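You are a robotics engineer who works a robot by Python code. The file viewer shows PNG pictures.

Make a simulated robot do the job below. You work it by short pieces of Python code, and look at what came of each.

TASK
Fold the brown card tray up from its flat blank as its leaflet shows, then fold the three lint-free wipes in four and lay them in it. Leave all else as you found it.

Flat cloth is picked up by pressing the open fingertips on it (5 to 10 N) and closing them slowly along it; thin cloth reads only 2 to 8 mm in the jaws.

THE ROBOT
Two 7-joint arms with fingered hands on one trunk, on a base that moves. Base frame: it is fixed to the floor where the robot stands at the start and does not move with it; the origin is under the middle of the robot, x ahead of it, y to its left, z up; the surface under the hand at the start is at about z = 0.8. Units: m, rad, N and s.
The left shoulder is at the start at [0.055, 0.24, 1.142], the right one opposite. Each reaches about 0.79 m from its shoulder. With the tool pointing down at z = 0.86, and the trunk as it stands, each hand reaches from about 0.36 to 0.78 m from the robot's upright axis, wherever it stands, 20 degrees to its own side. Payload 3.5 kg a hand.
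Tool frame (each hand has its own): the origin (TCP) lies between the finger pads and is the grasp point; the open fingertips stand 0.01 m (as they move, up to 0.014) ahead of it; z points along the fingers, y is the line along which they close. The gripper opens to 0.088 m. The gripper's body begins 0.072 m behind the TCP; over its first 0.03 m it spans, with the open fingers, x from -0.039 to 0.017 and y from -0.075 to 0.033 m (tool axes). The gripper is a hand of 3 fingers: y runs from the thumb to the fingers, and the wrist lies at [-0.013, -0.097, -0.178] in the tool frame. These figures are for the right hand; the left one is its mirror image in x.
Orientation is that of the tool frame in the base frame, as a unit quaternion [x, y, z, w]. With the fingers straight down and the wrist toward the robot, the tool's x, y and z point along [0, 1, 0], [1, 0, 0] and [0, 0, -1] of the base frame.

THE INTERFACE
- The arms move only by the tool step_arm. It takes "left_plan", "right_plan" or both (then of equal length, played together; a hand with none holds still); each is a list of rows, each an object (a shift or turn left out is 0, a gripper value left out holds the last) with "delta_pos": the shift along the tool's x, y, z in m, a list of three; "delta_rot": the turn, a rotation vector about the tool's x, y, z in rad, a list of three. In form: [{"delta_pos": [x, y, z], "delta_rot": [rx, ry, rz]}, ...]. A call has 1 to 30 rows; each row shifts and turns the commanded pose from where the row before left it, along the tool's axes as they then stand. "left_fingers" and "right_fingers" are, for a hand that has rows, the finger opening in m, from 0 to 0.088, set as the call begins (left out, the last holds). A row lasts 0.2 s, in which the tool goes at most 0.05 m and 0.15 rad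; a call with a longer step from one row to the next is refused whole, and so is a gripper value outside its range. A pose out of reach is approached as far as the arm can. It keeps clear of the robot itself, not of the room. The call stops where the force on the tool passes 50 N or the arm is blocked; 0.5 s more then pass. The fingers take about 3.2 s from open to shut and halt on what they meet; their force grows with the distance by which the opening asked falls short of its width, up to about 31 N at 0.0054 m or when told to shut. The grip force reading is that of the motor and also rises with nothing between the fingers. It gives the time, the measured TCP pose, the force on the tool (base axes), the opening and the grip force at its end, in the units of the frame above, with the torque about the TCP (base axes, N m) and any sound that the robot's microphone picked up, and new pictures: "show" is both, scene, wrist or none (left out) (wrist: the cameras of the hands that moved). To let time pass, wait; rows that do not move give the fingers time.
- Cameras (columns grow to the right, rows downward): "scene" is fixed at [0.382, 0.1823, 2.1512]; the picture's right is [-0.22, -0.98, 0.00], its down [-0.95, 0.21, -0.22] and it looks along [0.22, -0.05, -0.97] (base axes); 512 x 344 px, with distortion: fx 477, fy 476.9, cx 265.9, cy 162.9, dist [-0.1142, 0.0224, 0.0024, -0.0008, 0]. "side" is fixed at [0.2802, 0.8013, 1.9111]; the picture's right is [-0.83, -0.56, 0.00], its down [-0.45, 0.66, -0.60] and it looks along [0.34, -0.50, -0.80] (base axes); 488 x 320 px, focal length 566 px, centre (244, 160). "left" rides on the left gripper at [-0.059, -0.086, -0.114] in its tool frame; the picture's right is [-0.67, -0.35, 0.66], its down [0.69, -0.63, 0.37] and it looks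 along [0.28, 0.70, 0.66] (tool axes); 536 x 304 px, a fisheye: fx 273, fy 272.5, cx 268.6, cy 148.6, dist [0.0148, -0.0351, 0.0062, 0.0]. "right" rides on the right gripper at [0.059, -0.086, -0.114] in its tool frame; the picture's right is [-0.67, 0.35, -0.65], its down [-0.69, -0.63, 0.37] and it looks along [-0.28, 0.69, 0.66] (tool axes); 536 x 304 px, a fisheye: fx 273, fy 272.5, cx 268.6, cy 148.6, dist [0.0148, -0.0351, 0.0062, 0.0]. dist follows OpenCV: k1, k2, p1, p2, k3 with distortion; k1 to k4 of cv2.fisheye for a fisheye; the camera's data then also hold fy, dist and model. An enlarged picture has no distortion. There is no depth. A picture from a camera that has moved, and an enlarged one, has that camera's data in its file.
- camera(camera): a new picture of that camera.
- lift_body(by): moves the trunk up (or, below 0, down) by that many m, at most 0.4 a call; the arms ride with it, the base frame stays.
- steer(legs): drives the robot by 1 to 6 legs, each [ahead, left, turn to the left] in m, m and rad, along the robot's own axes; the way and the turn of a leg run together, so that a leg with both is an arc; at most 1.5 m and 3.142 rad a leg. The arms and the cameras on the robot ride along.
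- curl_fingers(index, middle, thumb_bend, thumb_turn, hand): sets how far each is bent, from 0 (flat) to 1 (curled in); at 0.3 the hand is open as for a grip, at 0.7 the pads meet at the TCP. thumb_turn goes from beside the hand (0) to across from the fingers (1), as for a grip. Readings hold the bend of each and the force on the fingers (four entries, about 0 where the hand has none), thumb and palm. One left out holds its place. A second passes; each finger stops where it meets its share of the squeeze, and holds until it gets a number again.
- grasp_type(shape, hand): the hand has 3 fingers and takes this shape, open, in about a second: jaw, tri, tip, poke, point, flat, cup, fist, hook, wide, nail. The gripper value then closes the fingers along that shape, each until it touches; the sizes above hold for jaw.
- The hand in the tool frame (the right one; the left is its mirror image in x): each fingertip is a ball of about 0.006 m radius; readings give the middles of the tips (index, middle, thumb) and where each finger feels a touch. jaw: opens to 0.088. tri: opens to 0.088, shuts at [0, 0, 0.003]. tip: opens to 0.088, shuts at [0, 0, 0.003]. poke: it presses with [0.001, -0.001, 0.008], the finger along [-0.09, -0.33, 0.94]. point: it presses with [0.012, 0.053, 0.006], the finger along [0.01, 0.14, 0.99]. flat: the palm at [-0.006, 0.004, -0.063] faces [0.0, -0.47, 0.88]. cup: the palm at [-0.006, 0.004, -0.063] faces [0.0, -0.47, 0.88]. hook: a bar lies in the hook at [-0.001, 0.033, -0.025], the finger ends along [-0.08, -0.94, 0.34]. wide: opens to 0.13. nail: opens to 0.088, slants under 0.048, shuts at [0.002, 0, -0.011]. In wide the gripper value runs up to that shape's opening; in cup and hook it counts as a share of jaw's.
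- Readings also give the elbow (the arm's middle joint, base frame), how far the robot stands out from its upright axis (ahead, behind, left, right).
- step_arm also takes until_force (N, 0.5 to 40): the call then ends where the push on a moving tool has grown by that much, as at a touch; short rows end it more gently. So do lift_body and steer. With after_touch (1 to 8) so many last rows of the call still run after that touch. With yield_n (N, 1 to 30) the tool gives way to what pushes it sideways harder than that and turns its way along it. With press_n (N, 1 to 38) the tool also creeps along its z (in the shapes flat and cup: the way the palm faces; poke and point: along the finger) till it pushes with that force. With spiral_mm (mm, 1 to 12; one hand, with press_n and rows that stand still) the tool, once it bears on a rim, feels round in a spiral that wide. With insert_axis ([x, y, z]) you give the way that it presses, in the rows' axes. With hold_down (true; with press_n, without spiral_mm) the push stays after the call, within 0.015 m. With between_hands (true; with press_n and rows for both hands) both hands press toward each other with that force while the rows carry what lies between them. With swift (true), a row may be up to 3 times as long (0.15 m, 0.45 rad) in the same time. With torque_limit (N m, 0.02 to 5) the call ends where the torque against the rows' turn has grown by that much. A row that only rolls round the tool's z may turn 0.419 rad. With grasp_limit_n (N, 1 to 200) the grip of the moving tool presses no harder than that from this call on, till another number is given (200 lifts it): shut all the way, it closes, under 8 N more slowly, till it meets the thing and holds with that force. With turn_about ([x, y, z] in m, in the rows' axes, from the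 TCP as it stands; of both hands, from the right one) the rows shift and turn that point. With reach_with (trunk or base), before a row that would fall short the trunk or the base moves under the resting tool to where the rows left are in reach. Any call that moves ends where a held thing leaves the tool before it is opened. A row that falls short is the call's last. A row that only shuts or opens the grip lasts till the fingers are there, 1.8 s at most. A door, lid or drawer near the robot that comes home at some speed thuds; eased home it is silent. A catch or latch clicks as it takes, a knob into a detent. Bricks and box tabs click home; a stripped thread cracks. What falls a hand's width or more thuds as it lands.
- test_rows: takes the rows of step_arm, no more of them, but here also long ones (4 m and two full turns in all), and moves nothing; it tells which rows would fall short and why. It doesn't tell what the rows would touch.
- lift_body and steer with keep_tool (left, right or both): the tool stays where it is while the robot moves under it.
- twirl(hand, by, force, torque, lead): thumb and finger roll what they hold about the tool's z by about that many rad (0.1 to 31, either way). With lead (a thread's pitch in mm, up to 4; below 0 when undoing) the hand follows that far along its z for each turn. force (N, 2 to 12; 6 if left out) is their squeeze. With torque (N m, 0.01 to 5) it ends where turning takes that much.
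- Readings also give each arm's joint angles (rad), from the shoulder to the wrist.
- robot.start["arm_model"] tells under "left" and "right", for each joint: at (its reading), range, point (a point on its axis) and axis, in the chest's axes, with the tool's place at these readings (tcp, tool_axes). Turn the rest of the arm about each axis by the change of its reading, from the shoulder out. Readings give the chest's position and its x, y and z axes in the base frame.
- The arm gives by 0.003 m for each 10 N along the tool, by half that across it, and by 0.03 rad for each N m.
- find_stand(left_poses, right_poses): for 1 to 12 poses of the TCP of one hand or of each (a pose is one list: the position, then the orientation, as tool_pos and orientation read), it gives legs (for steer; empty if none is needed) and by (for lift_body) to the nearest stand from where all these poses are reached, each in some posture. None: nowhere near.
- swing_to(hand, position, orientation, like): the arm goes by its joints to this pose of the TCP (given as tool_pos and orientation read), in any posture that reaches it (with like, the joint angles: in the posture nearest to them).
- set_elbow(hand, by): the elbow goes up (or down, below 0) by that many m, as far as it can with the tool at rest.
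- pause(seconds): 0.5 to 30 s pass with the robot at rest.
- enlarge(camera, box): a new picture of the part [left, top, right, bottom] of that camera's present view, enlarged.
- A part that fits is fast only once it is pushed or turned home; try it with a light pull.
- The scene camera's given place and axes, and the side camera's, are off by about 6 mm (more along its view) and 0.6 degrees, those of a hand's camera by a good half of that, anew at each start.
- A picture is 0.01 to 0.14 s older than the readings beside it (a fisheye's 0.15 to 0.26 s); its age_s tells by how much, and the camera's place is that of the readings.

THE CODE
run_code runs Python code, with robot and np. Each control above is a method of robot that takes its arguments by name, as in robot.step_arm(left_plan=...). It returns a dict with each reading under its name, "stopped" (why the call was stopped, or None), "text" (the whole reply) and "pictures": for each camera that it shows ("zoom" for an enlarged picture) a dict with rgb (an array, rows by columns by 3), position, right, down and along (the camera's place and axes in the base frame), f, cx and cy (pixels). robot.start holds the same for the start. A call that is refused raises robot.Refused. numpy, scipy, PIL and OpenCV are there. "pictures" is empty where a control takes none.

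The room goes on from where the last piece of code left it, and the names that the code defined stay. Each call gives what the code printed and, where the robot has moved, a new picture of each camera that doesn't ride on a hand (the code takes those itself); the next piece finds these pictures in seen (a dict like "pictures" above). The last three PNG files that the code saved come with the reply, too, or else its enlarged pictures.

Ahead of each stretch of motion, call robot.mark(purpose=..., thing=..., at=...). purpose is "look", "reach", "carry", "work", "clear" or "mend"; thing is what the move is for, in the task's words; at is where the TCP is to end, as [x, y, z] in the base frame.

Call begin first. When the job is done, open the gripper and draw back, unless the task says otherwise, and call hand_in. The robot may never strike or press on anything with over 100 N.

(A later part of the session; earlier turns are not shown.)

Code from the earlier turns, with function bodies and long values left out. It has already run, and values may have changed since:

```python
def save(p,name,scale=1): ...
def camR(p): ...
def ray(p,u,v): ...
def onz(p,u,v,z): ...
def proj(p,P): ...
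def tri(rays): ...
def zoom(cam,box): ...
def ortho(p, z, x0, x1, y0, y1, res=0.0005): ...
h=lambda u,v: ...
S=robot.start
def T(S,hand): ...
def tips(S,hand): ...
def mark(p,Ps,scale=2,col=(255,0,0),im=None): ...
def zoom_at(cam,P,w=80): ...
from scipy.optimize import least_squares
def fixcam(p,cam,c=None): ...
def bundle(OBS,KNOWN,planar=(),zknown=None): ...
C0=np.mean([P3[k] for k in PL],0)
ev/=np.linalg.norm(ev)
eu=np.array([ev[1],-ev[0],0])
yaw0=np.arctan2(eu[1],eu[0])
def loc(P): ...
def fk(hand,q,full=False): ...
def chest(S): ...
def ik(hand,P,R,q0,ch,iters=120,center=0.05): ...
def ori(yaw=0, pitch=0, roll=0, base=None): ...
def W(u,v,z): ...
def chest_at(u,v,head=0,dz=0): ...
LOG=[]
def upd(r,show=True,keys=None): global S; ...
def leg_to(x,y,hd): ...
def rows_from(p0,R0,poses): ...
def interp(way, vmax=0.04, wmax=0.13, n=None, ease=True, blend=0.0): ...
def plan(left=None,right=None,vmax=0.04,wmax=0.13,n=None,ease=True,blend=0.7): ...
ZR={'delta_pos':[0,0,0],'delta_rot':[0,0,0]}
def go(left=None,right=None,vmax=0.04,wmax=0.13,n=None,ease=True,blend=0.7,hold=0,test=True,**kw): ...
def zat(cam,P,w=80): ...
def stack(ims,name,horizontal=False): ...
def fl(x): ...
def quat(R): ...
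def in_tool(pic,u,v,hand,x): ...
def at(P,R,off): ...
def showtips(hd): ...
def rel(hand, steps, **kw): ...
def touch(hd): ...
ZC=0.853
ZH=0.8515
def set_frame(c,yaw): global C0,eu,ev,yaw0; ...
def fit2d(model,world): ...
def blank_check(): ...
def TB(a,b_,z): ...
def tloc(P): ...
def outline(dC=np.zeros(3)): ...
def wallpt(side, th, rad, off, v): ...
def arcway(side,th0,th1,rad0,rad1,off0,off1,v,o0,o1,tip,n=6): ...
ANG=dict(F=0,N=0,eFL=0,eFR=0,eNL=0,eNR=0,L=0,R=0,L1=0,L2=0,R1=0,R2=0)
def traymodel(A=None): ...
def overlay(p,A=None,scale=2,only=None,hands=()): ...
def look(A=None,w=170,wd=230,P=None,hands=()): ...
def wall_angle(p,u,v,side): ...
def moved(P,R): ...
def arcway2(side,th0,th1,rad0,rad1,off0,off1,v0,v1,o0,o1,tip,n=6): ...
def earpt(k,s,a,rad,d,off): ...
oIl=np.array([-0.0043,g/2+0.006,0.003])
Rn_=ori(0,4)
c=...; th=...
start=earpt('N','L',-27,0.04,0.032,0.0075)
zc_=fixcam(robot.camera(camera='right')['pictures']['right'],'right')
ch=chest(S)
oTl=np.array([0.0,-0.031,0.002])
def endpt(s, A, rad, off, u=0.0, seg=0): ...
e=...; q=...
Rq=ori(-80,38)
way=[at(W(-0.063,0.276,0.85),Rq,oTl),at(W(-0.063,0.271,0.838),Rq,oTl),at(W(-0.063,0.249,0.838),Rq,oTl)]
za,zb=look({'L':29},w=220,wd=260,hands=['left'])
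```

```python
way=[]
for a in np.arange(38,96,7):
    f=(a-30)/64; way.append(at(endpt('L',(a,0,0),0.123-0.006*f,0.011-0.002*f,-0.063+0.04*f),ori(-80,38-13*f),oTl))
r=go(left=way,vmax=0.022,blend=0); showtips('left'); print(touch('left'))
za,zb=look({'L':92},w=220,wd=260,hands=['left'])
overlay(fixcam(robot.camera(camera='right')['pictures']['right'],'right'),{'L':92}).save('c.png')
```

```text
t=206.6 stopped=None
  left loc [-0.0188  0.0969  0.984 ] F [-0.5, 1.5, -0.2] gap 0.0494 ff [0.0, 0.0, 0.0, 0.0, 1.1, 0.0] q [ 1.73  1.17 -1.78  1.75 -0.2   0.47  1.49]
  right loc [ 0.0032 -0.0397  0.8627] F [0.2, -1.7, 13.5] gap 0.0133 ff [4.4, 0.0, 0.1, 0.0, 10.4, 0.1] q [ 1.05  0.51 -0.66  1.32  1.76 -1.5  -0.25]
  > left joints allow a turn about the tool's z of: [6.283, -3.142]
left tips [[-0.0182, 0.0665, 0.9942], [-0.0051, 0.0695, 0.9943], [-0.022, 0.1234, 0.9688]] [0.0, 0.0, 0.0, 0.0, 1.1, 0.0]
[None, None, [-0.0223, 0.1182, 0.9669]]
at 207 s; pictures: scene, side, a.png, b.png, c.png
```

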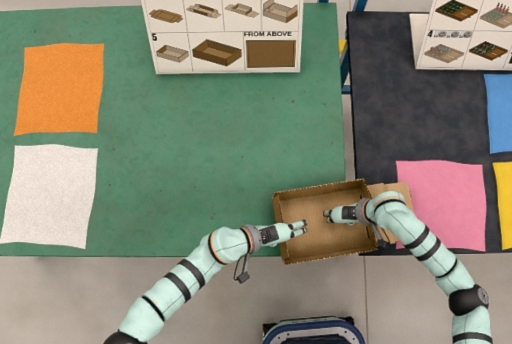

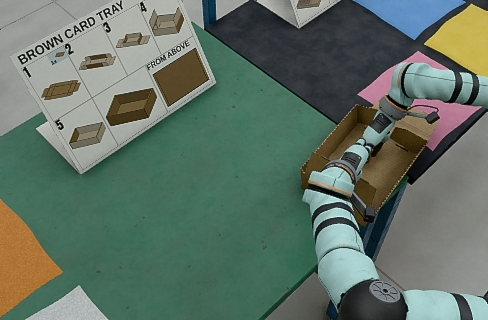

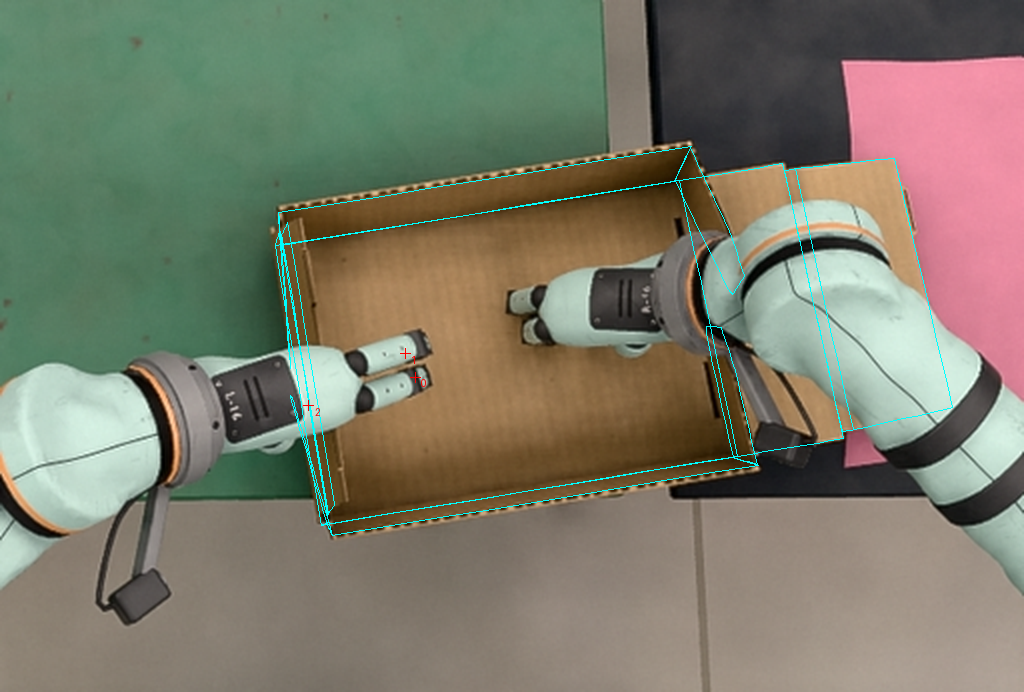

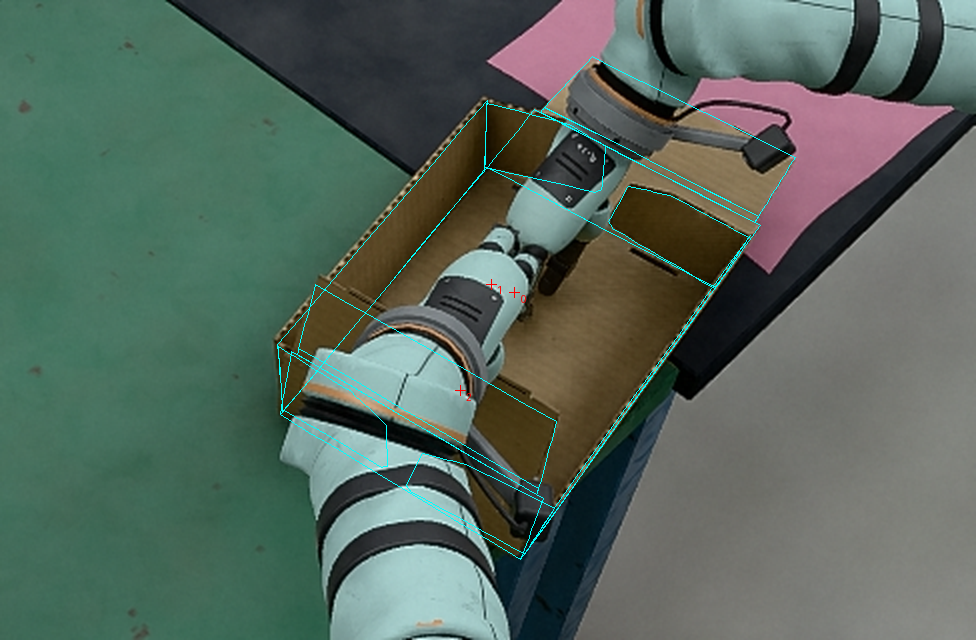

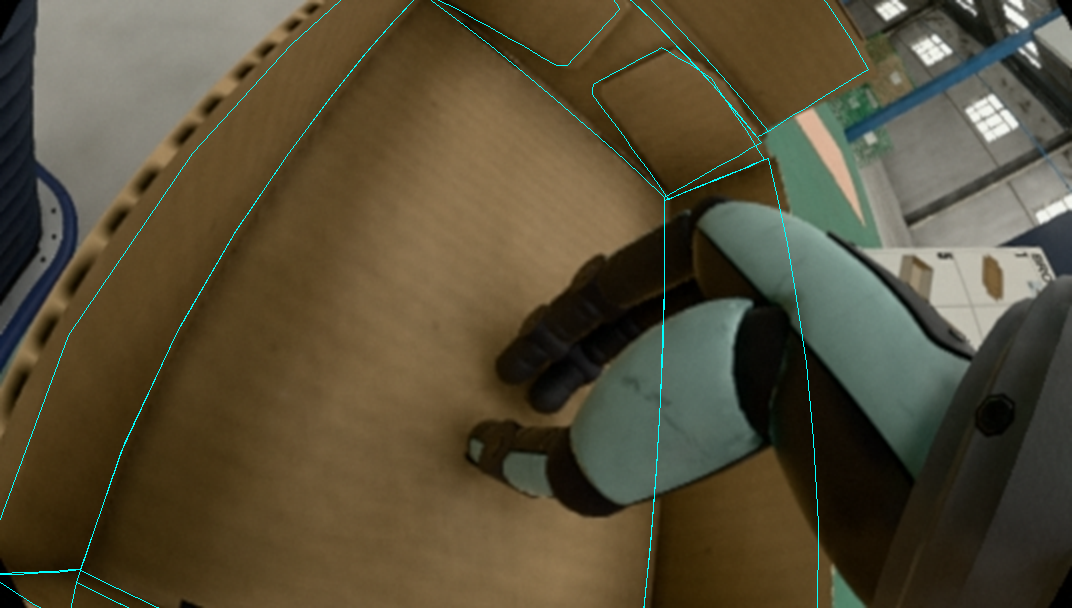

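```python
robot.mark(purpose='clear',thing='left end wall',at=fl(W(0,0.12,1.0)))
way=[at(endpt('L',(a,0,0),rad,0.009,-0.02),ori(-80,p_),oTl) for a,rad,p_ in((80,0.118,22),(65,0.122,19),(58,0.148,15))]
r=go(left=way,vmax=0.025,blend=0.3); showtips('left')
za,zb=look({'L':47},w=220,wd=260)
oTr=np.array([-0.0004,-0.031,0.002])
pl=plan(left=[(W(0,0.10,0.985),ori(-77,5)),(W(0,0.045,0.95),ori(-75,0)),(W(0,0.04,0.87),ori(-75,0))],
        right=[(W(0,-0.045,0.945),ori(75,0)),(W(0,-0.17,0.945),ori(78,22)),at(W(0,-0.282,0.885),ori(80,38),oTr)],blend=0.8)
print(robot.test_rows(**pl)['text'])
```

```text
t=208.0 stopped=None
  left loc [-0.0141  0.1816  0.9825] F [0.0, 0.4, -0.8] gap 0.0493 ff [0.1, 0.0, 0.0, 0.0, 0.0, 0.0] q [ 1.88  1.28 -1.98  1.71 -0.38  0.68  1.54]
  right loc [ 0.0032 -0.039   0.8625] F [-0.4, -0.2, 13.9] gap 0.0154 ff [4.8, 0.0, 0.0, 0.0, 9.3, 0.1] q [ 1.05  0.51 -0.66  1.32  1.76 -1.5  -0.25]
  > left joints allow a turn about the tool's z of: [6.283, -0.873]
left tips [[-0.0132, 0.1499, 0.9873], [-0.0001, 0.1529, 0.9873], [-0.0195, 0.2104, 0.9725]] [0.1, 0.0, 0.0, 0.0, 0.0, 0.0]
every row is in reach
left fingertips at the last pose, as now bent (base frame): [[0.481, 0.024, 0.866], [0.495, 0.027, 0.866], [0.473, 0.086, 0.867]]
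right fingertips at the last pose, as now bent (base frame): [[0.464, -0.233, 0.905], [0.479, -0.236, 0.905], [0.465, -0.255, 0.89]]
at 208 s; pictures: scene, side, a.png, b.png
```

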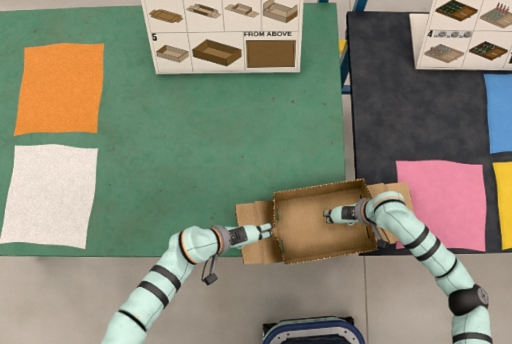

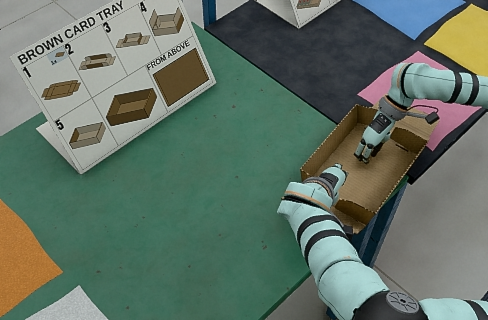

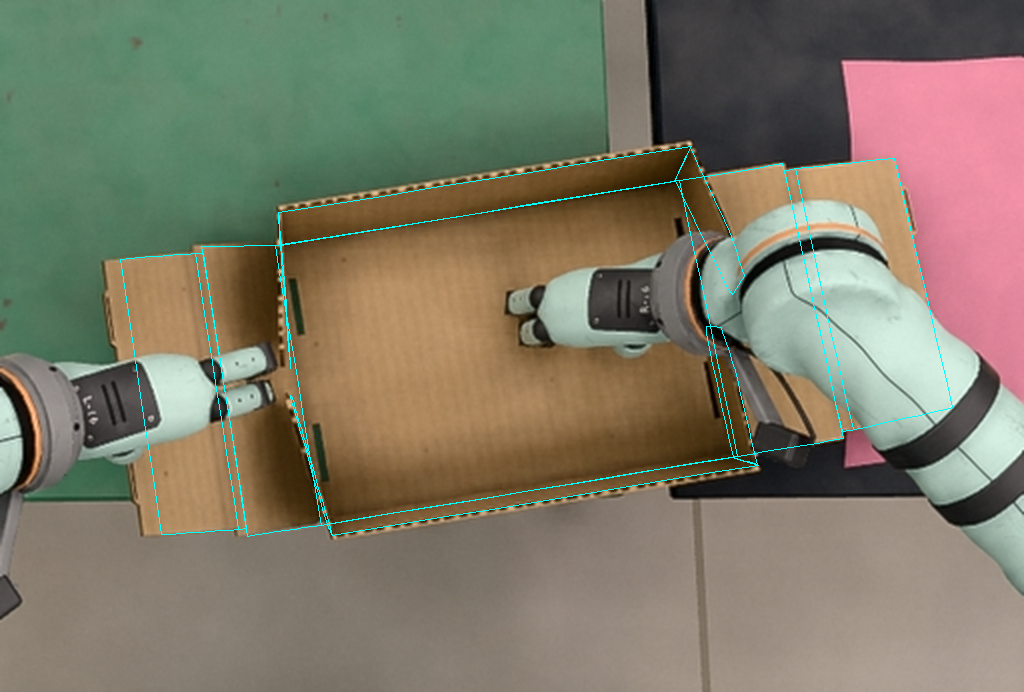

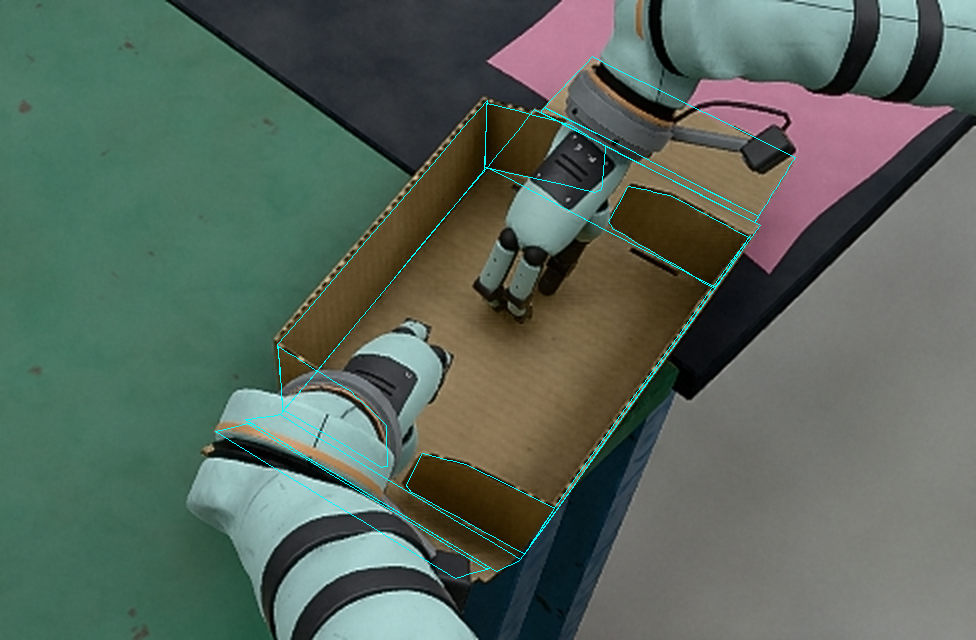

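```python
ANG.update(L=42,F=79,N=81)
robot.mark(purpose='reach',thing='right end wall of the card tray; left hand to the floor',at=fl(at(W(0,-0.25,0.838),ori(80,38),oTr)[0]))
r=upd(robot.step_arm(**pl,left_fingers=0.014,right_fingers=0.05)); showtips('left'); showtips('right')
robot.mark(purpose='work',thing='hold down the floor of the card tray',at=fl(W(0,0.04,0.862)))
r=upd(robot.step_arm(left_plan=[{'delta_pos':[0,0,0.003]}]+[ZR]*4,press_n=15,hold_down=True)); showtips('left')
za,zb=look(w=220,wd=260,hands=['right'])
save(zoom('right',[380,0,536,156]),'c.png',2)
```

```text
t=210.9 stopped=None
  left loc [-0.0004  0.0394  0.8697] F [0.1, 0.9, -0.2] gap 0.0138 ff [0.0, 0.0, 0.0, 0.1, 0.1, 0.1] q [ 1.94  0.64 -2.2   1.47 -0.37  0.33  2.04]
  right loc [ 0.0048 -0.2621  0.8991] F [-1.8, -0.6, -0.4] gap 0.0486 ff [0.0, 0.1, 0.0, 0.0, 0.0, 0.0] q [ 0.91  0.69 -0.1   0.74  2.63 -2.04 -0.91]
  > left joints allow a turn about the tool's z of: [1.222, -1.222]
  > right joints allow a turn about the tool's z of: [3.665, -0.175]
left tips [[-0.0014, 0.0252, 0.8671], [0.0118, 0.0292, 0.8663], [-0.0039, 0.0527, 0.8663]] [0.0, 0.0, 0.0, 0.1, 0.1, 0.1]
right tips [[0.0042, -0.2349, 0.9151], [0.0178, -0.2382, 0.9163], [0.0012, -0.2862, 0.8779]] [0.0, 0.1, 0.0, 0.0, 0.0, 0.0]
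t=212.4 stopped=None
  left loc [-0.      0.0396  0.8629] F [-1.7, 1.0, 15.0] gap 0.0144 ff [6.9, 0.3, 0.0, 0.0, 7.9, 0.0] q [ 1.92  0.63 -2.19  1.45 -0.37  0.34  2.03]
  right loc [ 0.0038 -0.2618  0.8994] F [-1.1, -0.7, -0.2] gap 0.0486 ff [0.0, 0.1, 0.0, 0.0, 0.0, 0.1] q [ 0.92  0.68 -0.11  0.72  2.63 -2.04 -0.91]
  > left joints allow a turn about the tool's z of: [1.222, -1.222]
left tips [[-0.0018, 0.0269, 0.8596], [0.0122, 0.0295, 0.8595], [-0.0036, 0.0529, 0.8595]] [6.9, 0.3, 0.0, 0.0, 7.9, 0.0]
at 212 s; pictures: scene, side, a.png, b.png, c.png
```

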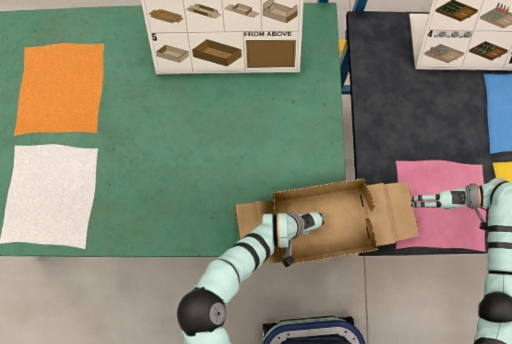

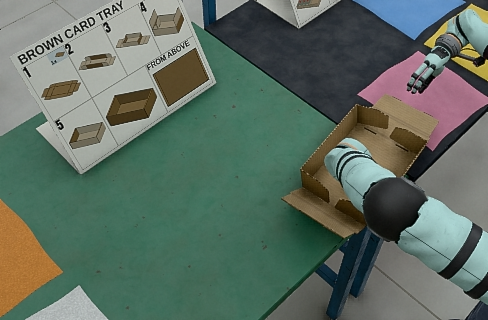

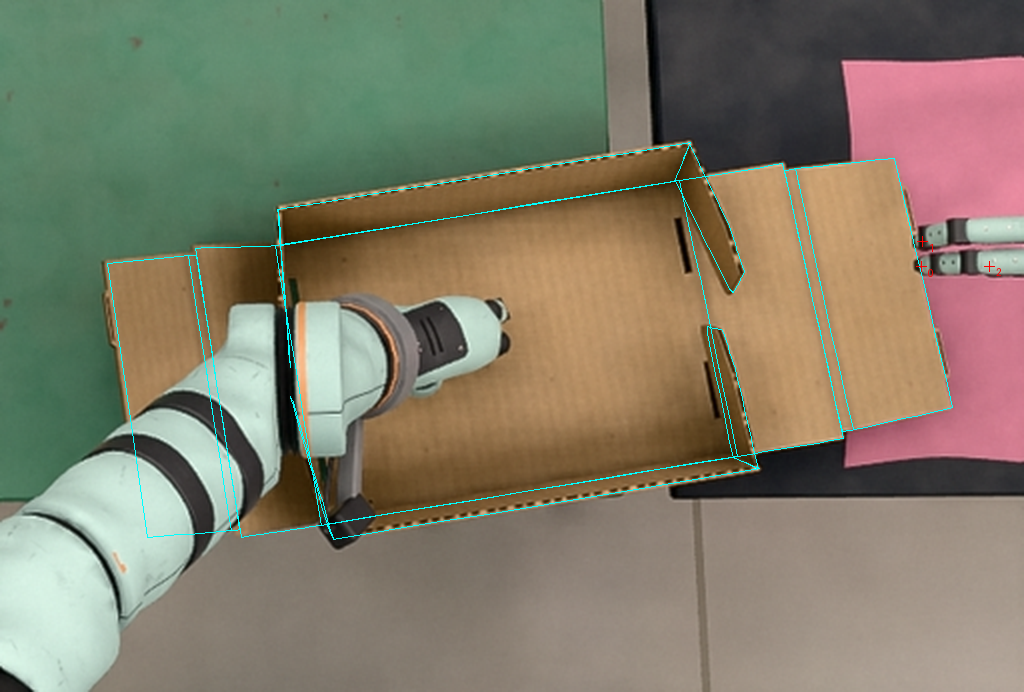

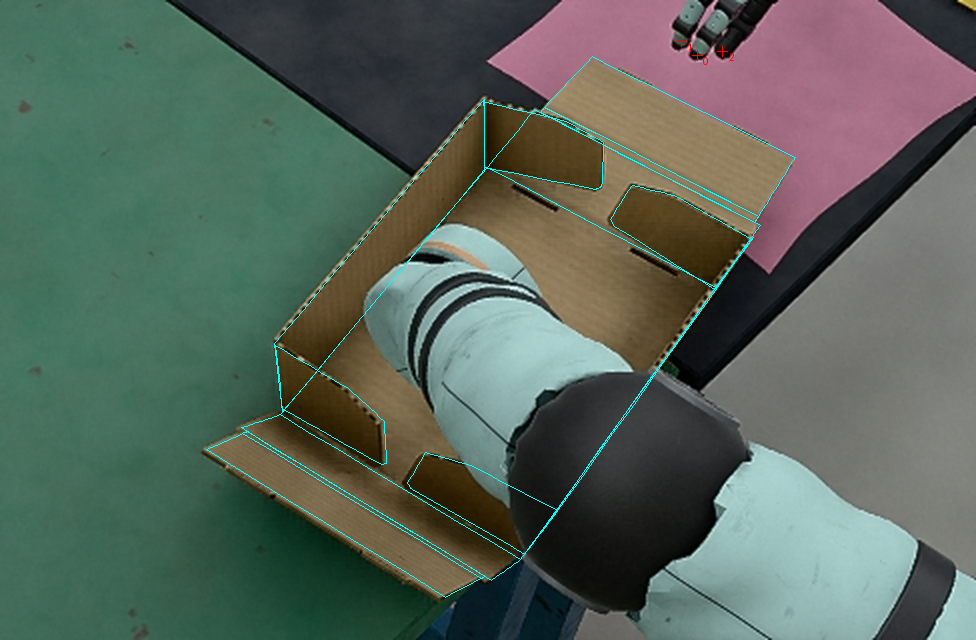

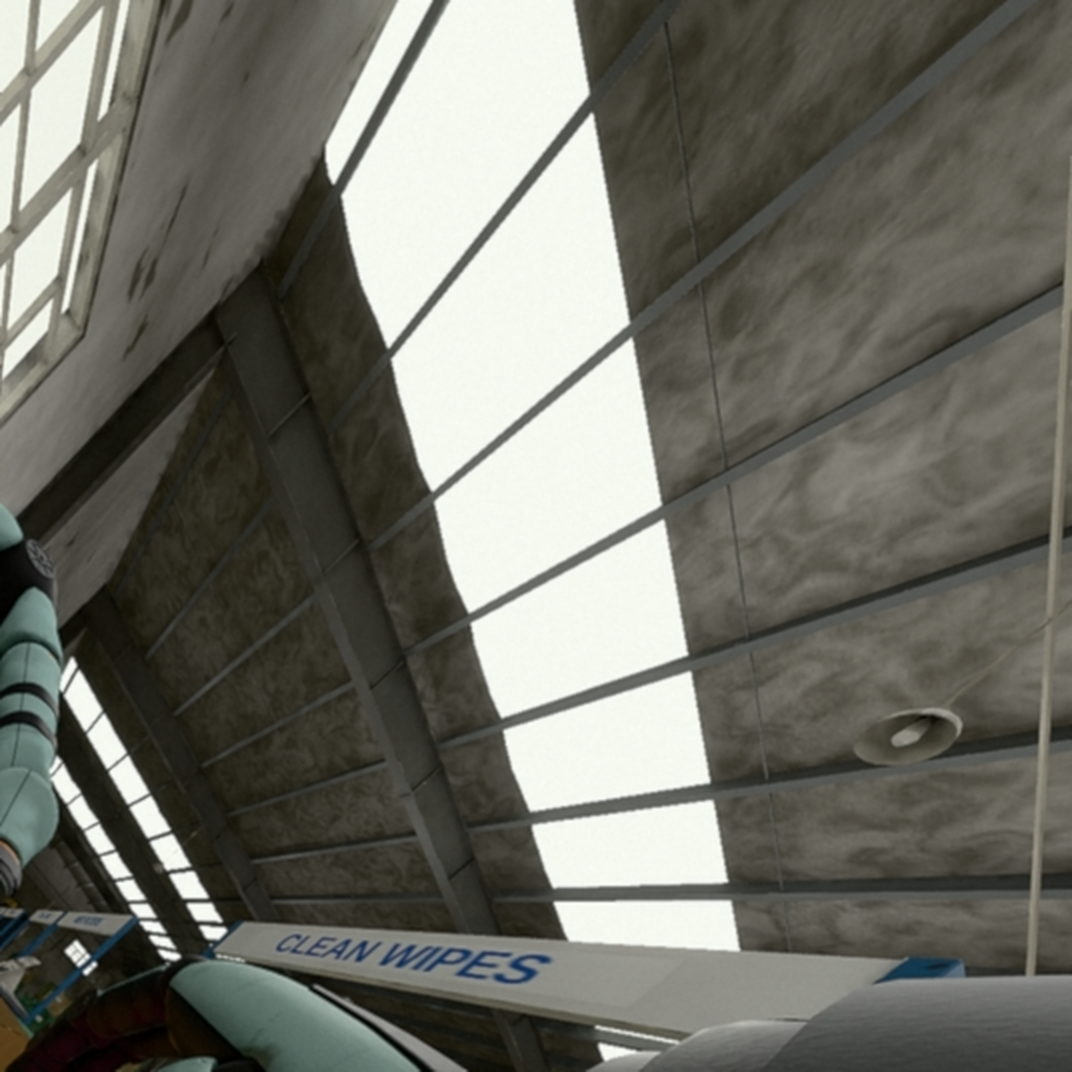

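```python
robot.mark(purpose='work',thing='fold up the right end wall',at=fl(at(endpt('R',(94,0,0),0.118,0.009,0),ori(80,25),oTr)[0]))
Rq=ori(80,36)
way=[at(W(0,-0.277,0.85),Rq,oTr),at(W(0,-0.271,0.838),Rq,oTr),at(W(0,-0.249,0.838),Rq,oTr)]
for a in (6,14,22,30): way.append(at(endpt('R',(a,0,0),0.123,0.011,0),Rq,oTr))
for a in np.arange(38,96,7):
    f=(a-30)/64; way.append(at(endpt('R',(a,0,0),0.123-0.006*f,0.011-0.002*f,0),ori(80,36-16*f),oTr))
pl=plan(right=way,vmax=0.018,blend=0.3); print(len(pl['right_plan']),robot.test_rows(**pl)['text'])
r=upd(robot.step_arm(**pl)); showtips('right'); print(touch('right'))
za,zb=look({'R':93},w=200,wd=230,hands=['right'])
overlay(fixcam(robot.camera(camera='left')['pictures']['left'],'left'),{'R':93}).save('c.png')
```

```text
16 every row is in reach
right fingertips at the last pose, as now bent (base frame): [[0.479, -0.05, 0.99], [0.493, -0.054, 0.99], [0.47, -0.11, 0.969]]
t=216.1 stopped=None
  left loc [0.0006 0.0393 0.8624] F [0.3, 0.0, 14.3] gap 0.0164 ff [2.0, 2.9, 0.1, 0.1, 9.3, 0.1] q [ 1.91  0.64 -2.18  1.45 -0.37  0.33  2.02]
  right loc [ 0.0045 -0.0967  0.9812] F [0.2, -3.4, -0.6] gap 0.0485 ff [0.1, 0.1, 0.0, 0.0, 1.0, 0.0] q [ 0.99  0.6  -0.3   1.38  2.14 -1.69 -0.37]
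  > right joints allow a turn about the tool's z of: [2.443, -1.047]
right tips [[0.0048, -0.066, 0.9884], [0.0185, -0.069, 0.9897], [-0.0, -0.1241, 0.9686]] [0.1, 0.1, 0.0, 0.0, 1.0, 0.0]
[None, None, [-0.0003, -0.1189, 0.9673]]
at 216 s; pictures: scene, side, a.png, b.png, c.png
```

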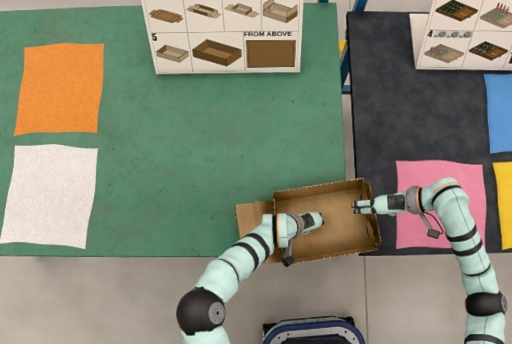

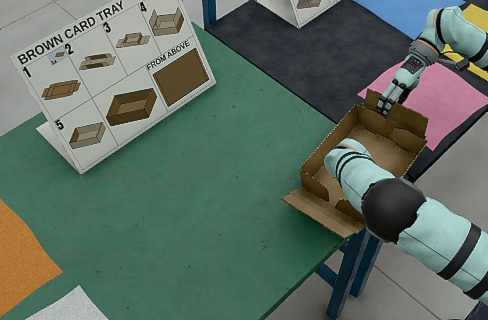

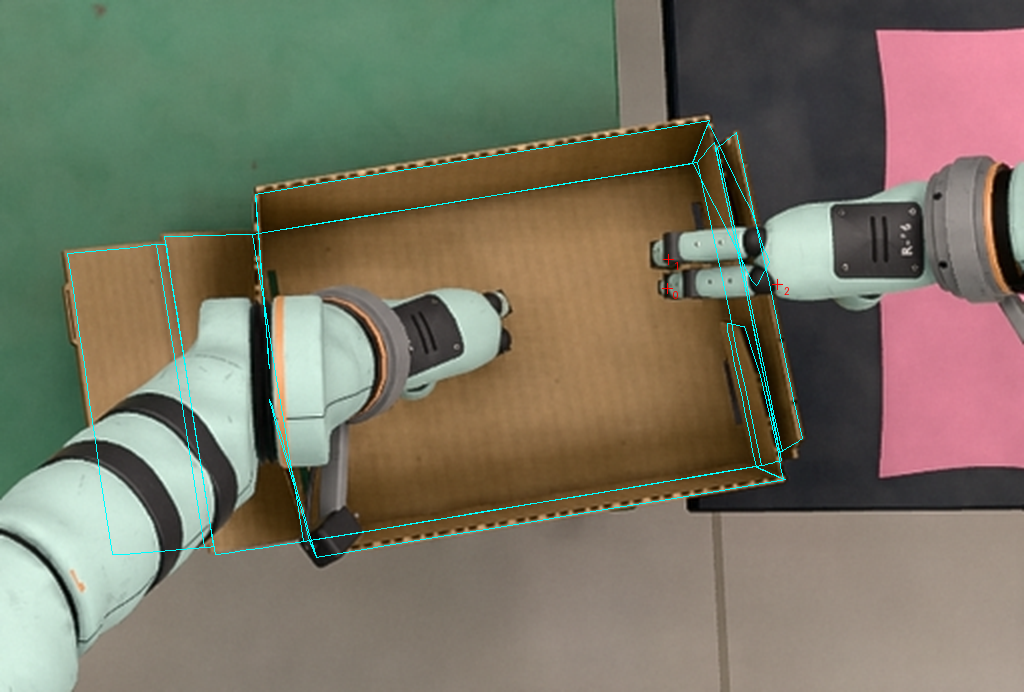

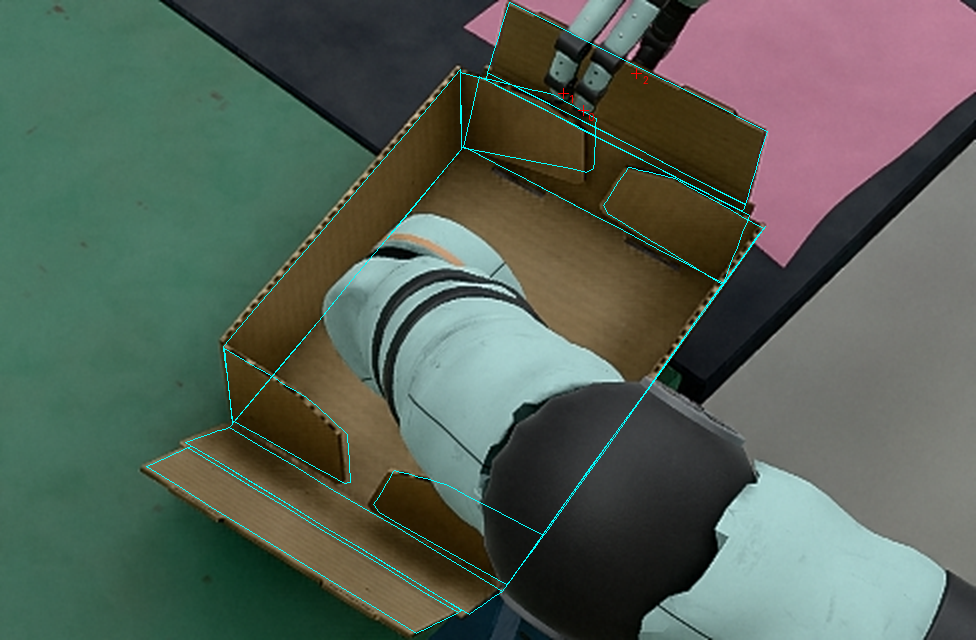

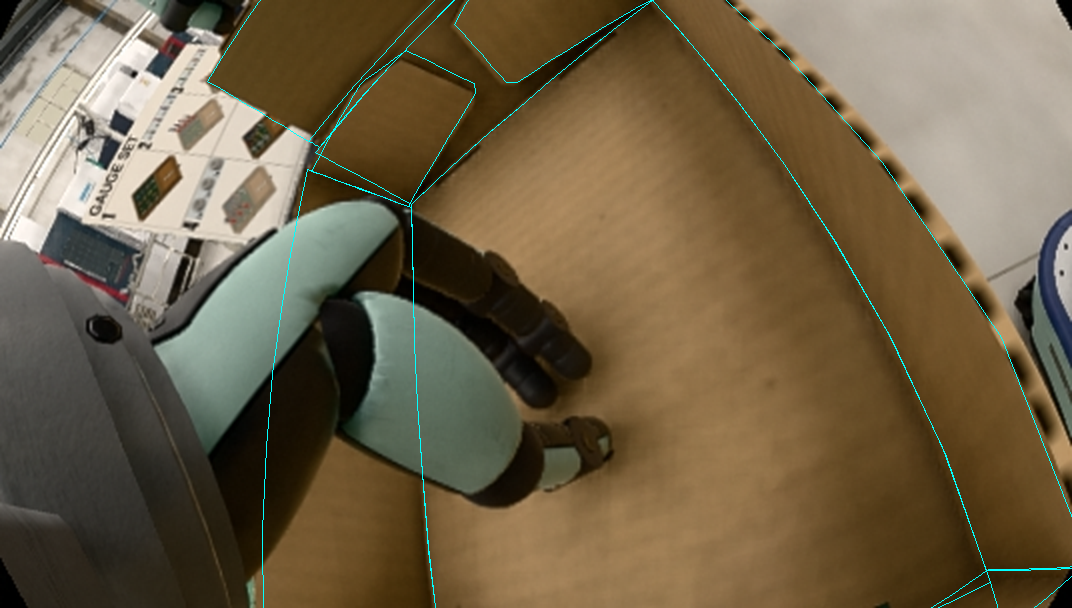

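```python
ANG.update(F=77.5,N=82,eFR=88,eNR=92)
g=0.042; oFr=np.array([-0.0025,g/2+0.006,0.003])
robot.mark(purpose='reach',thing='inner wall of the right end',at=fl(at(endpt('R',(42,0,0),0.12,0.017,0),ori(85,30),oFr)[0]))
way=[at(endpt('R',(a,0,0),rad,0.009,0),ori(82,p_),oTr) for a,rad,p_ in((78,0.118,22),(60,0.12,25),(45,0.123,28))]
way+=[at(W(0,-0.225,0.962),ori(85,30),oFr),at(W(0,-0.243,0.945),ori(85,30),oFr),at(W(0,-0.24,0.922),ori(85,30),oFr)]
r=go(right=way,vmax=0.024,blend=0.3,right_fingers=g); showtips('right'); print(S['right_fingertips'])
za,zb=look({'R':42},w=220,wd=260,P=W(0,-0.05,0.9),hands=['right'])
```

```text
t=216.8 stopped=stopped in row 2 (left hand): the held thing left the tool; the commanded pose is now the measured one
  left loc [0.0007 0.0399 0.8614] F [0.6, 2.0, 16.8] gap 0.0126 ff [7.2, 3.9, 0.1, 0.0, 4.6, 0.1] q [ 1.91  0.63 -2.19  1.44 -0.37  0.33  2.02]
  right loc [ 0.0038 -0.1254  0.9795] F [-0.7, -1.4, 0.0] gap 0.0394 ff [0.0, 0.0, 0.0, 0.0, 0.6, 0.1] q [ 0.98  0.64 -0.26  1.32  2.25 -1.76 -0.44]
  > right joints allow a turn about the tool's z of: [2.618, -0.873]
  > stopped in row 2 (left hand): the held thing left the tool; the commanded pose is now the measured one
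right tips [[0.0024, -0.101, 0.9864], [0.0161, -0.1006, 0.9866], [-0.0, -0.1479, 0.9679]] [0.0, 0.0, 0.0, 0.0, 0.6, 0.1]
[[0.0049, 0.0248, 0.0025], [-0.0086, 0.0271, 0.0032], [0.0006, -0.0255, 0.0023]]
at 217 s; pictures: scene, side, a.png, b.png
```

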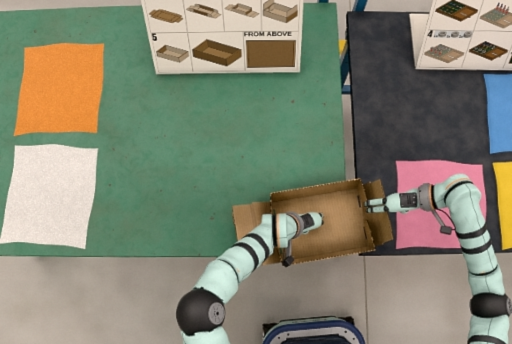

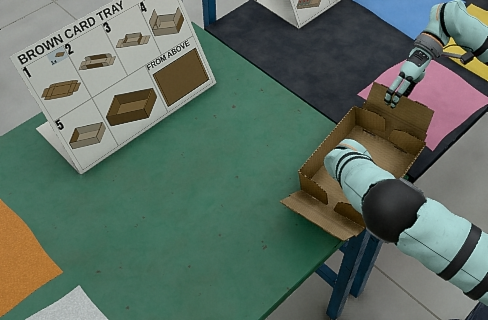

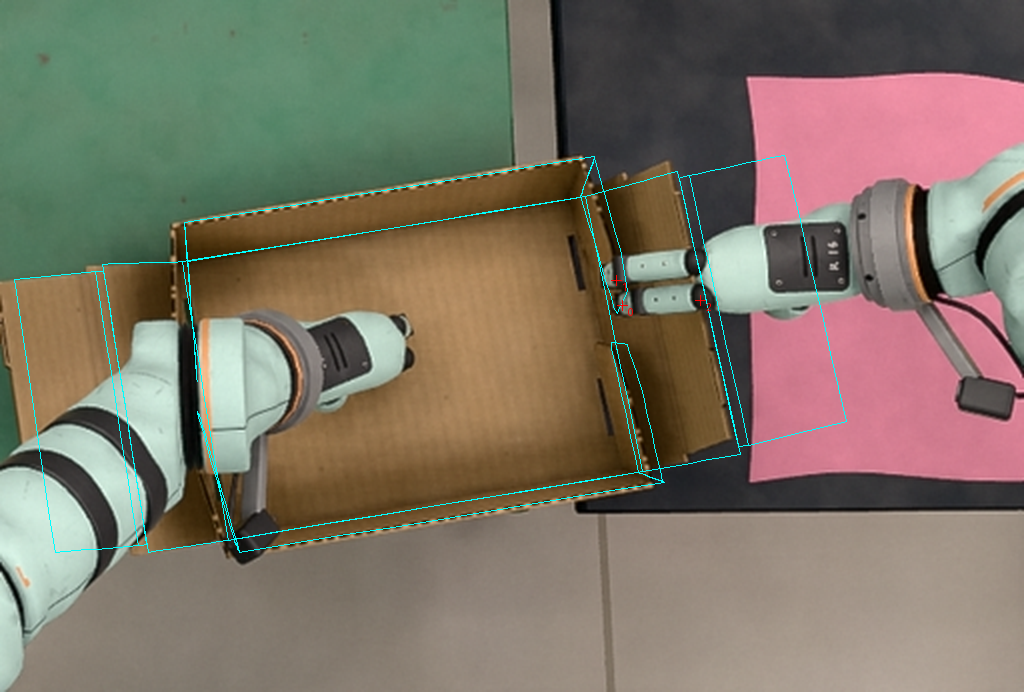

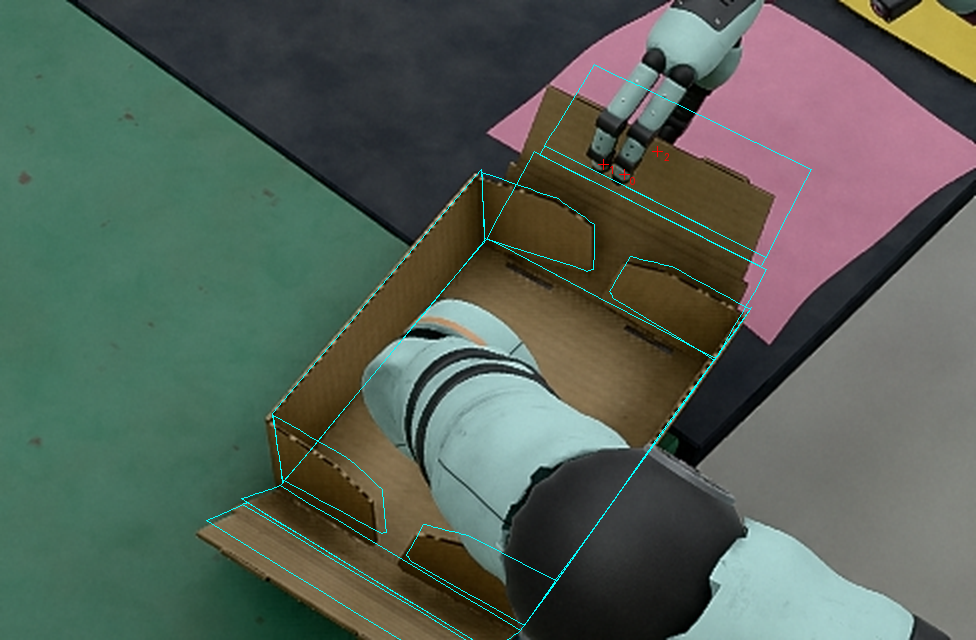

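```python
print([l for l in LOG[-1].split('\n') if 'pressing' in l or 'left_fingertips' in l])
def refit(p,obs):
    c,th,e=fit2d([o[0] for o in obs],[onz(p,*h(*o[1]),ZC) for o in obs]); print('moved',loc([*c,0]),np.degrees(th-yaw0),'err',e); set_frame(c,th)
def refit3(obs):
    # obs: (pic, (u,v,z_above_hinge), pixel)
    c0=C0.copy(); y0=yaw0
    def f(x):
        set_frame(c0+[x[0],x[1],0],y0+x[2]); return np.concatenate([proj(p,W(m[0],m[1],ZH+m[2]))[0]-h(*px) for p,m,px in obs])
    s=least_squares(f,np.zeros(3),x_scale=0.01); f(s.x); print('moved',s.x[:2]@eu[:2],s.x[:2]@ev[:2],np.degrees(s.x[2]),'res px',np.abs(s.fun).max())
refit3([(za,(0.0433,-0.117,0.0015),(576,262)),(za,(-0.0433,-0.117,0.0015),(604,407)),(za,(0.0964,0.1205,0.0605),(173,225)),(zb,(0.0964,0.1205,0.0605),(268,420)),(zb,(0.0433,-0.117,0.0015),(529,274)),(zb,(-0.0433,-0.117,0.0015),(648,338))])
way=[at(endpt('R',(a,0,0),rad,0.009,0),ori(82,p_),oTr) for a,rad,p_ in((60,0.12,25),(45,0.123,28))]
way+=[at(W(0,-0.225,0.962),ori(85,30),oFr),at(W(0,-0.243,0.945),ori(85,30),oFr),at(W(0,-0.24,0.922),ori(85,30),oFr)]
r=go(right=way,vmax=0.024,blend=0.3,right_fingers=g); showtips('right'); showtips('left'); print(S['right_fingertips'])
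za,zb=look({'R':42},w=240,wd=260,P=W(0,-0.04,0.9),hands=['right'])
```

```text
['left_still pressing with: 15', 'left_fingertips: [[-0.0051, 0.0067, 0.0021], [0.0094, 0.0104, 0.0023], [-0.0002, -0.0068, 0.0013]]']
moved 0.000646723948792179 0.006588455526647814 0.278335415020448 res px 1.7285259989625388
t=220.2 stopped=None
  left loc [0.0003 0.0314 0.8628] F [0.9, -3.7, 13.5] gap 0.0163 ff [10.1, 0.1, 0.1, 0.0, 2.2, 0.0] q [ 1.91  0.64 -2.18  1.45 -0.36  0.32  2.02]
  right loc [-0.0048 -0.2651  0.9108] F [-2.2, -1.2, -2.0] gap 0.0422 ff [0.0, 0.0, 0.0, 0.0, 0.1, 0.0] q [ 0.94  0.71 -0.15  0.82  2.59 -2.1  -0.81]
  > right joints allow a turn about the tool's z of: [3.665, -0.349]
right tips [[-0.0075, -0.2395, 0.9218], [0.0067, -0.2411, 0.9209], [-0.007, -0.2875, 0.8948]] [0.0, 0.0, 0.0, 0.0, 0.1, 0.0]
left tips [[-0.0008, 0.0163, 0.8599], [0.0119, 0.0208, 0.8604], [-0.0027, 0.0446, 0.8609]] [10.1, 0.1, 0.1, 0.0, 2.2, 0.0]
[[0.005, 0.0274, 0.0032], [-0.0093, 0.0267, 0.0038], [0.0002, -0.0275, 0.0025]]
at 220 s; pictures: scene, side, a.png, b.png
```

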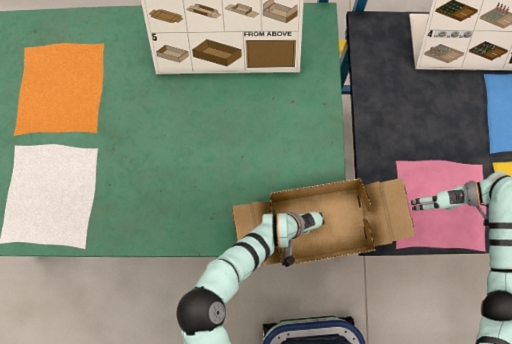

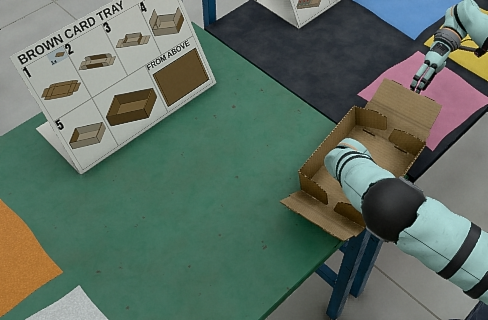

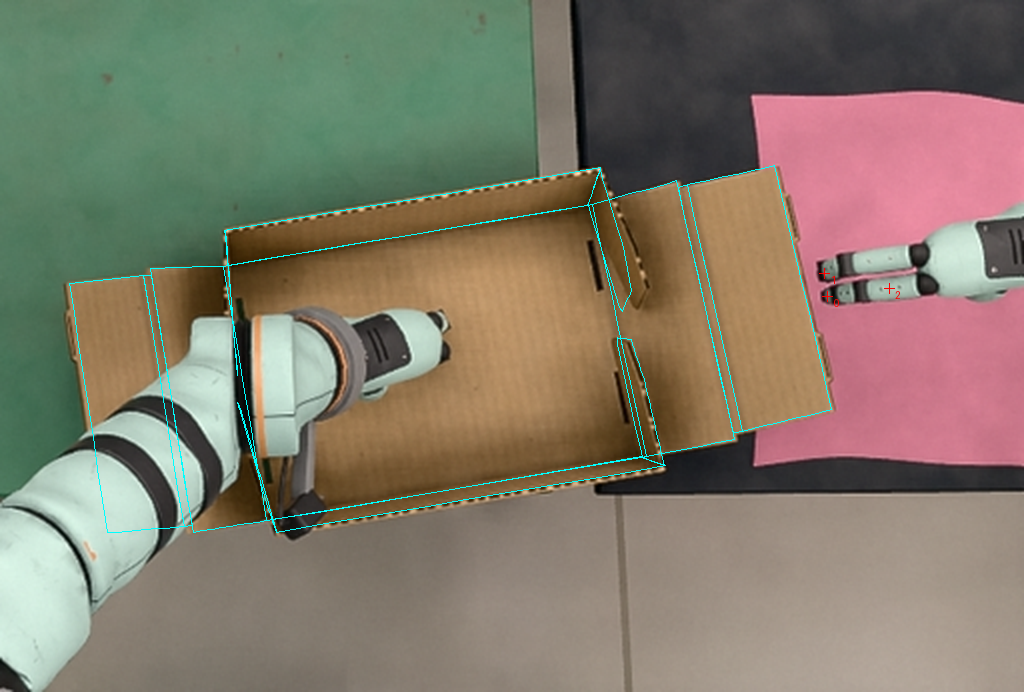

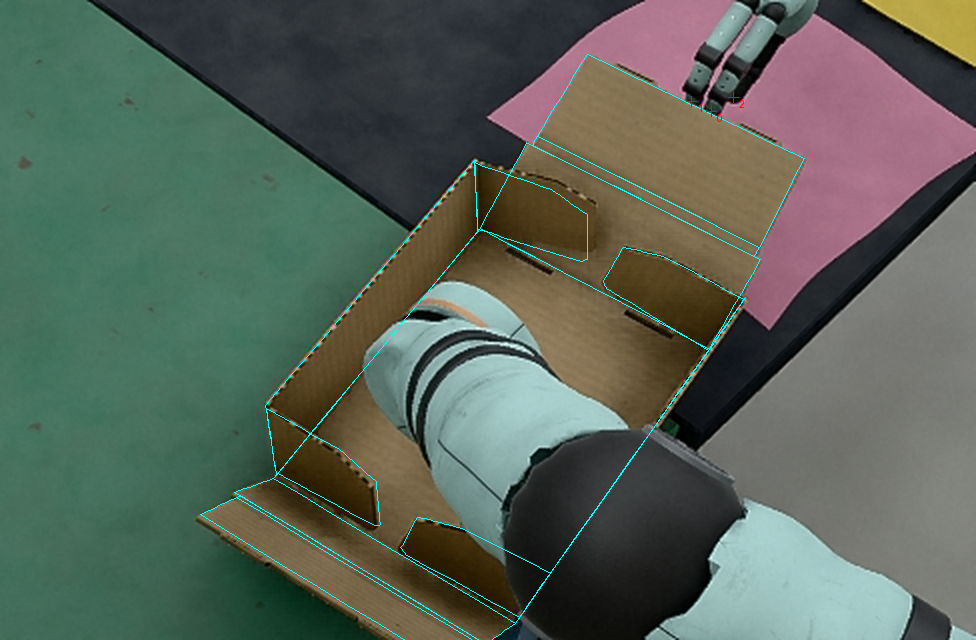

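```python
robot.mark(purpose='work',thing='fold in the inner wall of the right end',at=fl(W(0,-0.119,0.88)))
way=[]
for a in np.arange(44,94,7):
    way.append(at(endpt('R',(a,0,0),0.118,0.0085,0),ori(85,30),oFr))
for b_ in (12,24,36,48):
    way.append(at(endpt('R',(93,b_,0),0.0545-0.004*b_/48,0.0085,0,seg=1),ori(85+5*b_/48,30-10*b_/48),oFr))
r=go(right=way,vmax=0.018,blend=0); showtips('right'); showtips('left'); print(touch('right'))
A_={'R':93,'R1':46}
za,zb=look(A_,w=150,wd=150,P=W(0,-0.08,0.9),hands=['right'])
overlay(fixcam(robot.camera(camera='left')['pictures']['left'],'left'),A_).save('c.png')
```

```text
t=222.9 stopped=None
  left loc [-0.0001  0.0323  0.8631] F [0.4, -0.1, 16.0] gap 0.0125 ff [3.0, 0.9, 0.0, 0.1, 11.3, 0.0] q [ 1.92  0.63 -2.19  1.45 -0.36  0.33  2.03]
  right loc [-0.0036 -0.1118  0.948 ] F [0.2, -3.3, 1.2] gap 0.0414 ff [2.6, 0.5, 0.0, 0.1, 0.0, 0.0] q [ 1.01  0.58 -0.33  1.22  2.29 -1.84 -0.55]
  > right joints allow a turn about the tool's z of: [2.618, -0.873]
right tips [[-0.0081, -0.0856, 0.9532], [0.0058, -0.0854, 0.9534], [-0.0038, -0.1368, 0.9363]] [2.6, 0.5, 0.0, 0.1, 0.0, 0.0]
left tips [[-0.0019, 0.0183, 0.86], [0.0114, 0.0217, 0.8606], [-0.0038, 0.0448, 0.8595]] [3.0, 0.9, 0.0, 0.1, 11.3, 0.0]
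[[-0.0116, -0.0822, 0.9479], [0.0029, -0.0833, 0.9485], None]
at 223 s; pictures: scene, side, a.png, b.png, c.png
```

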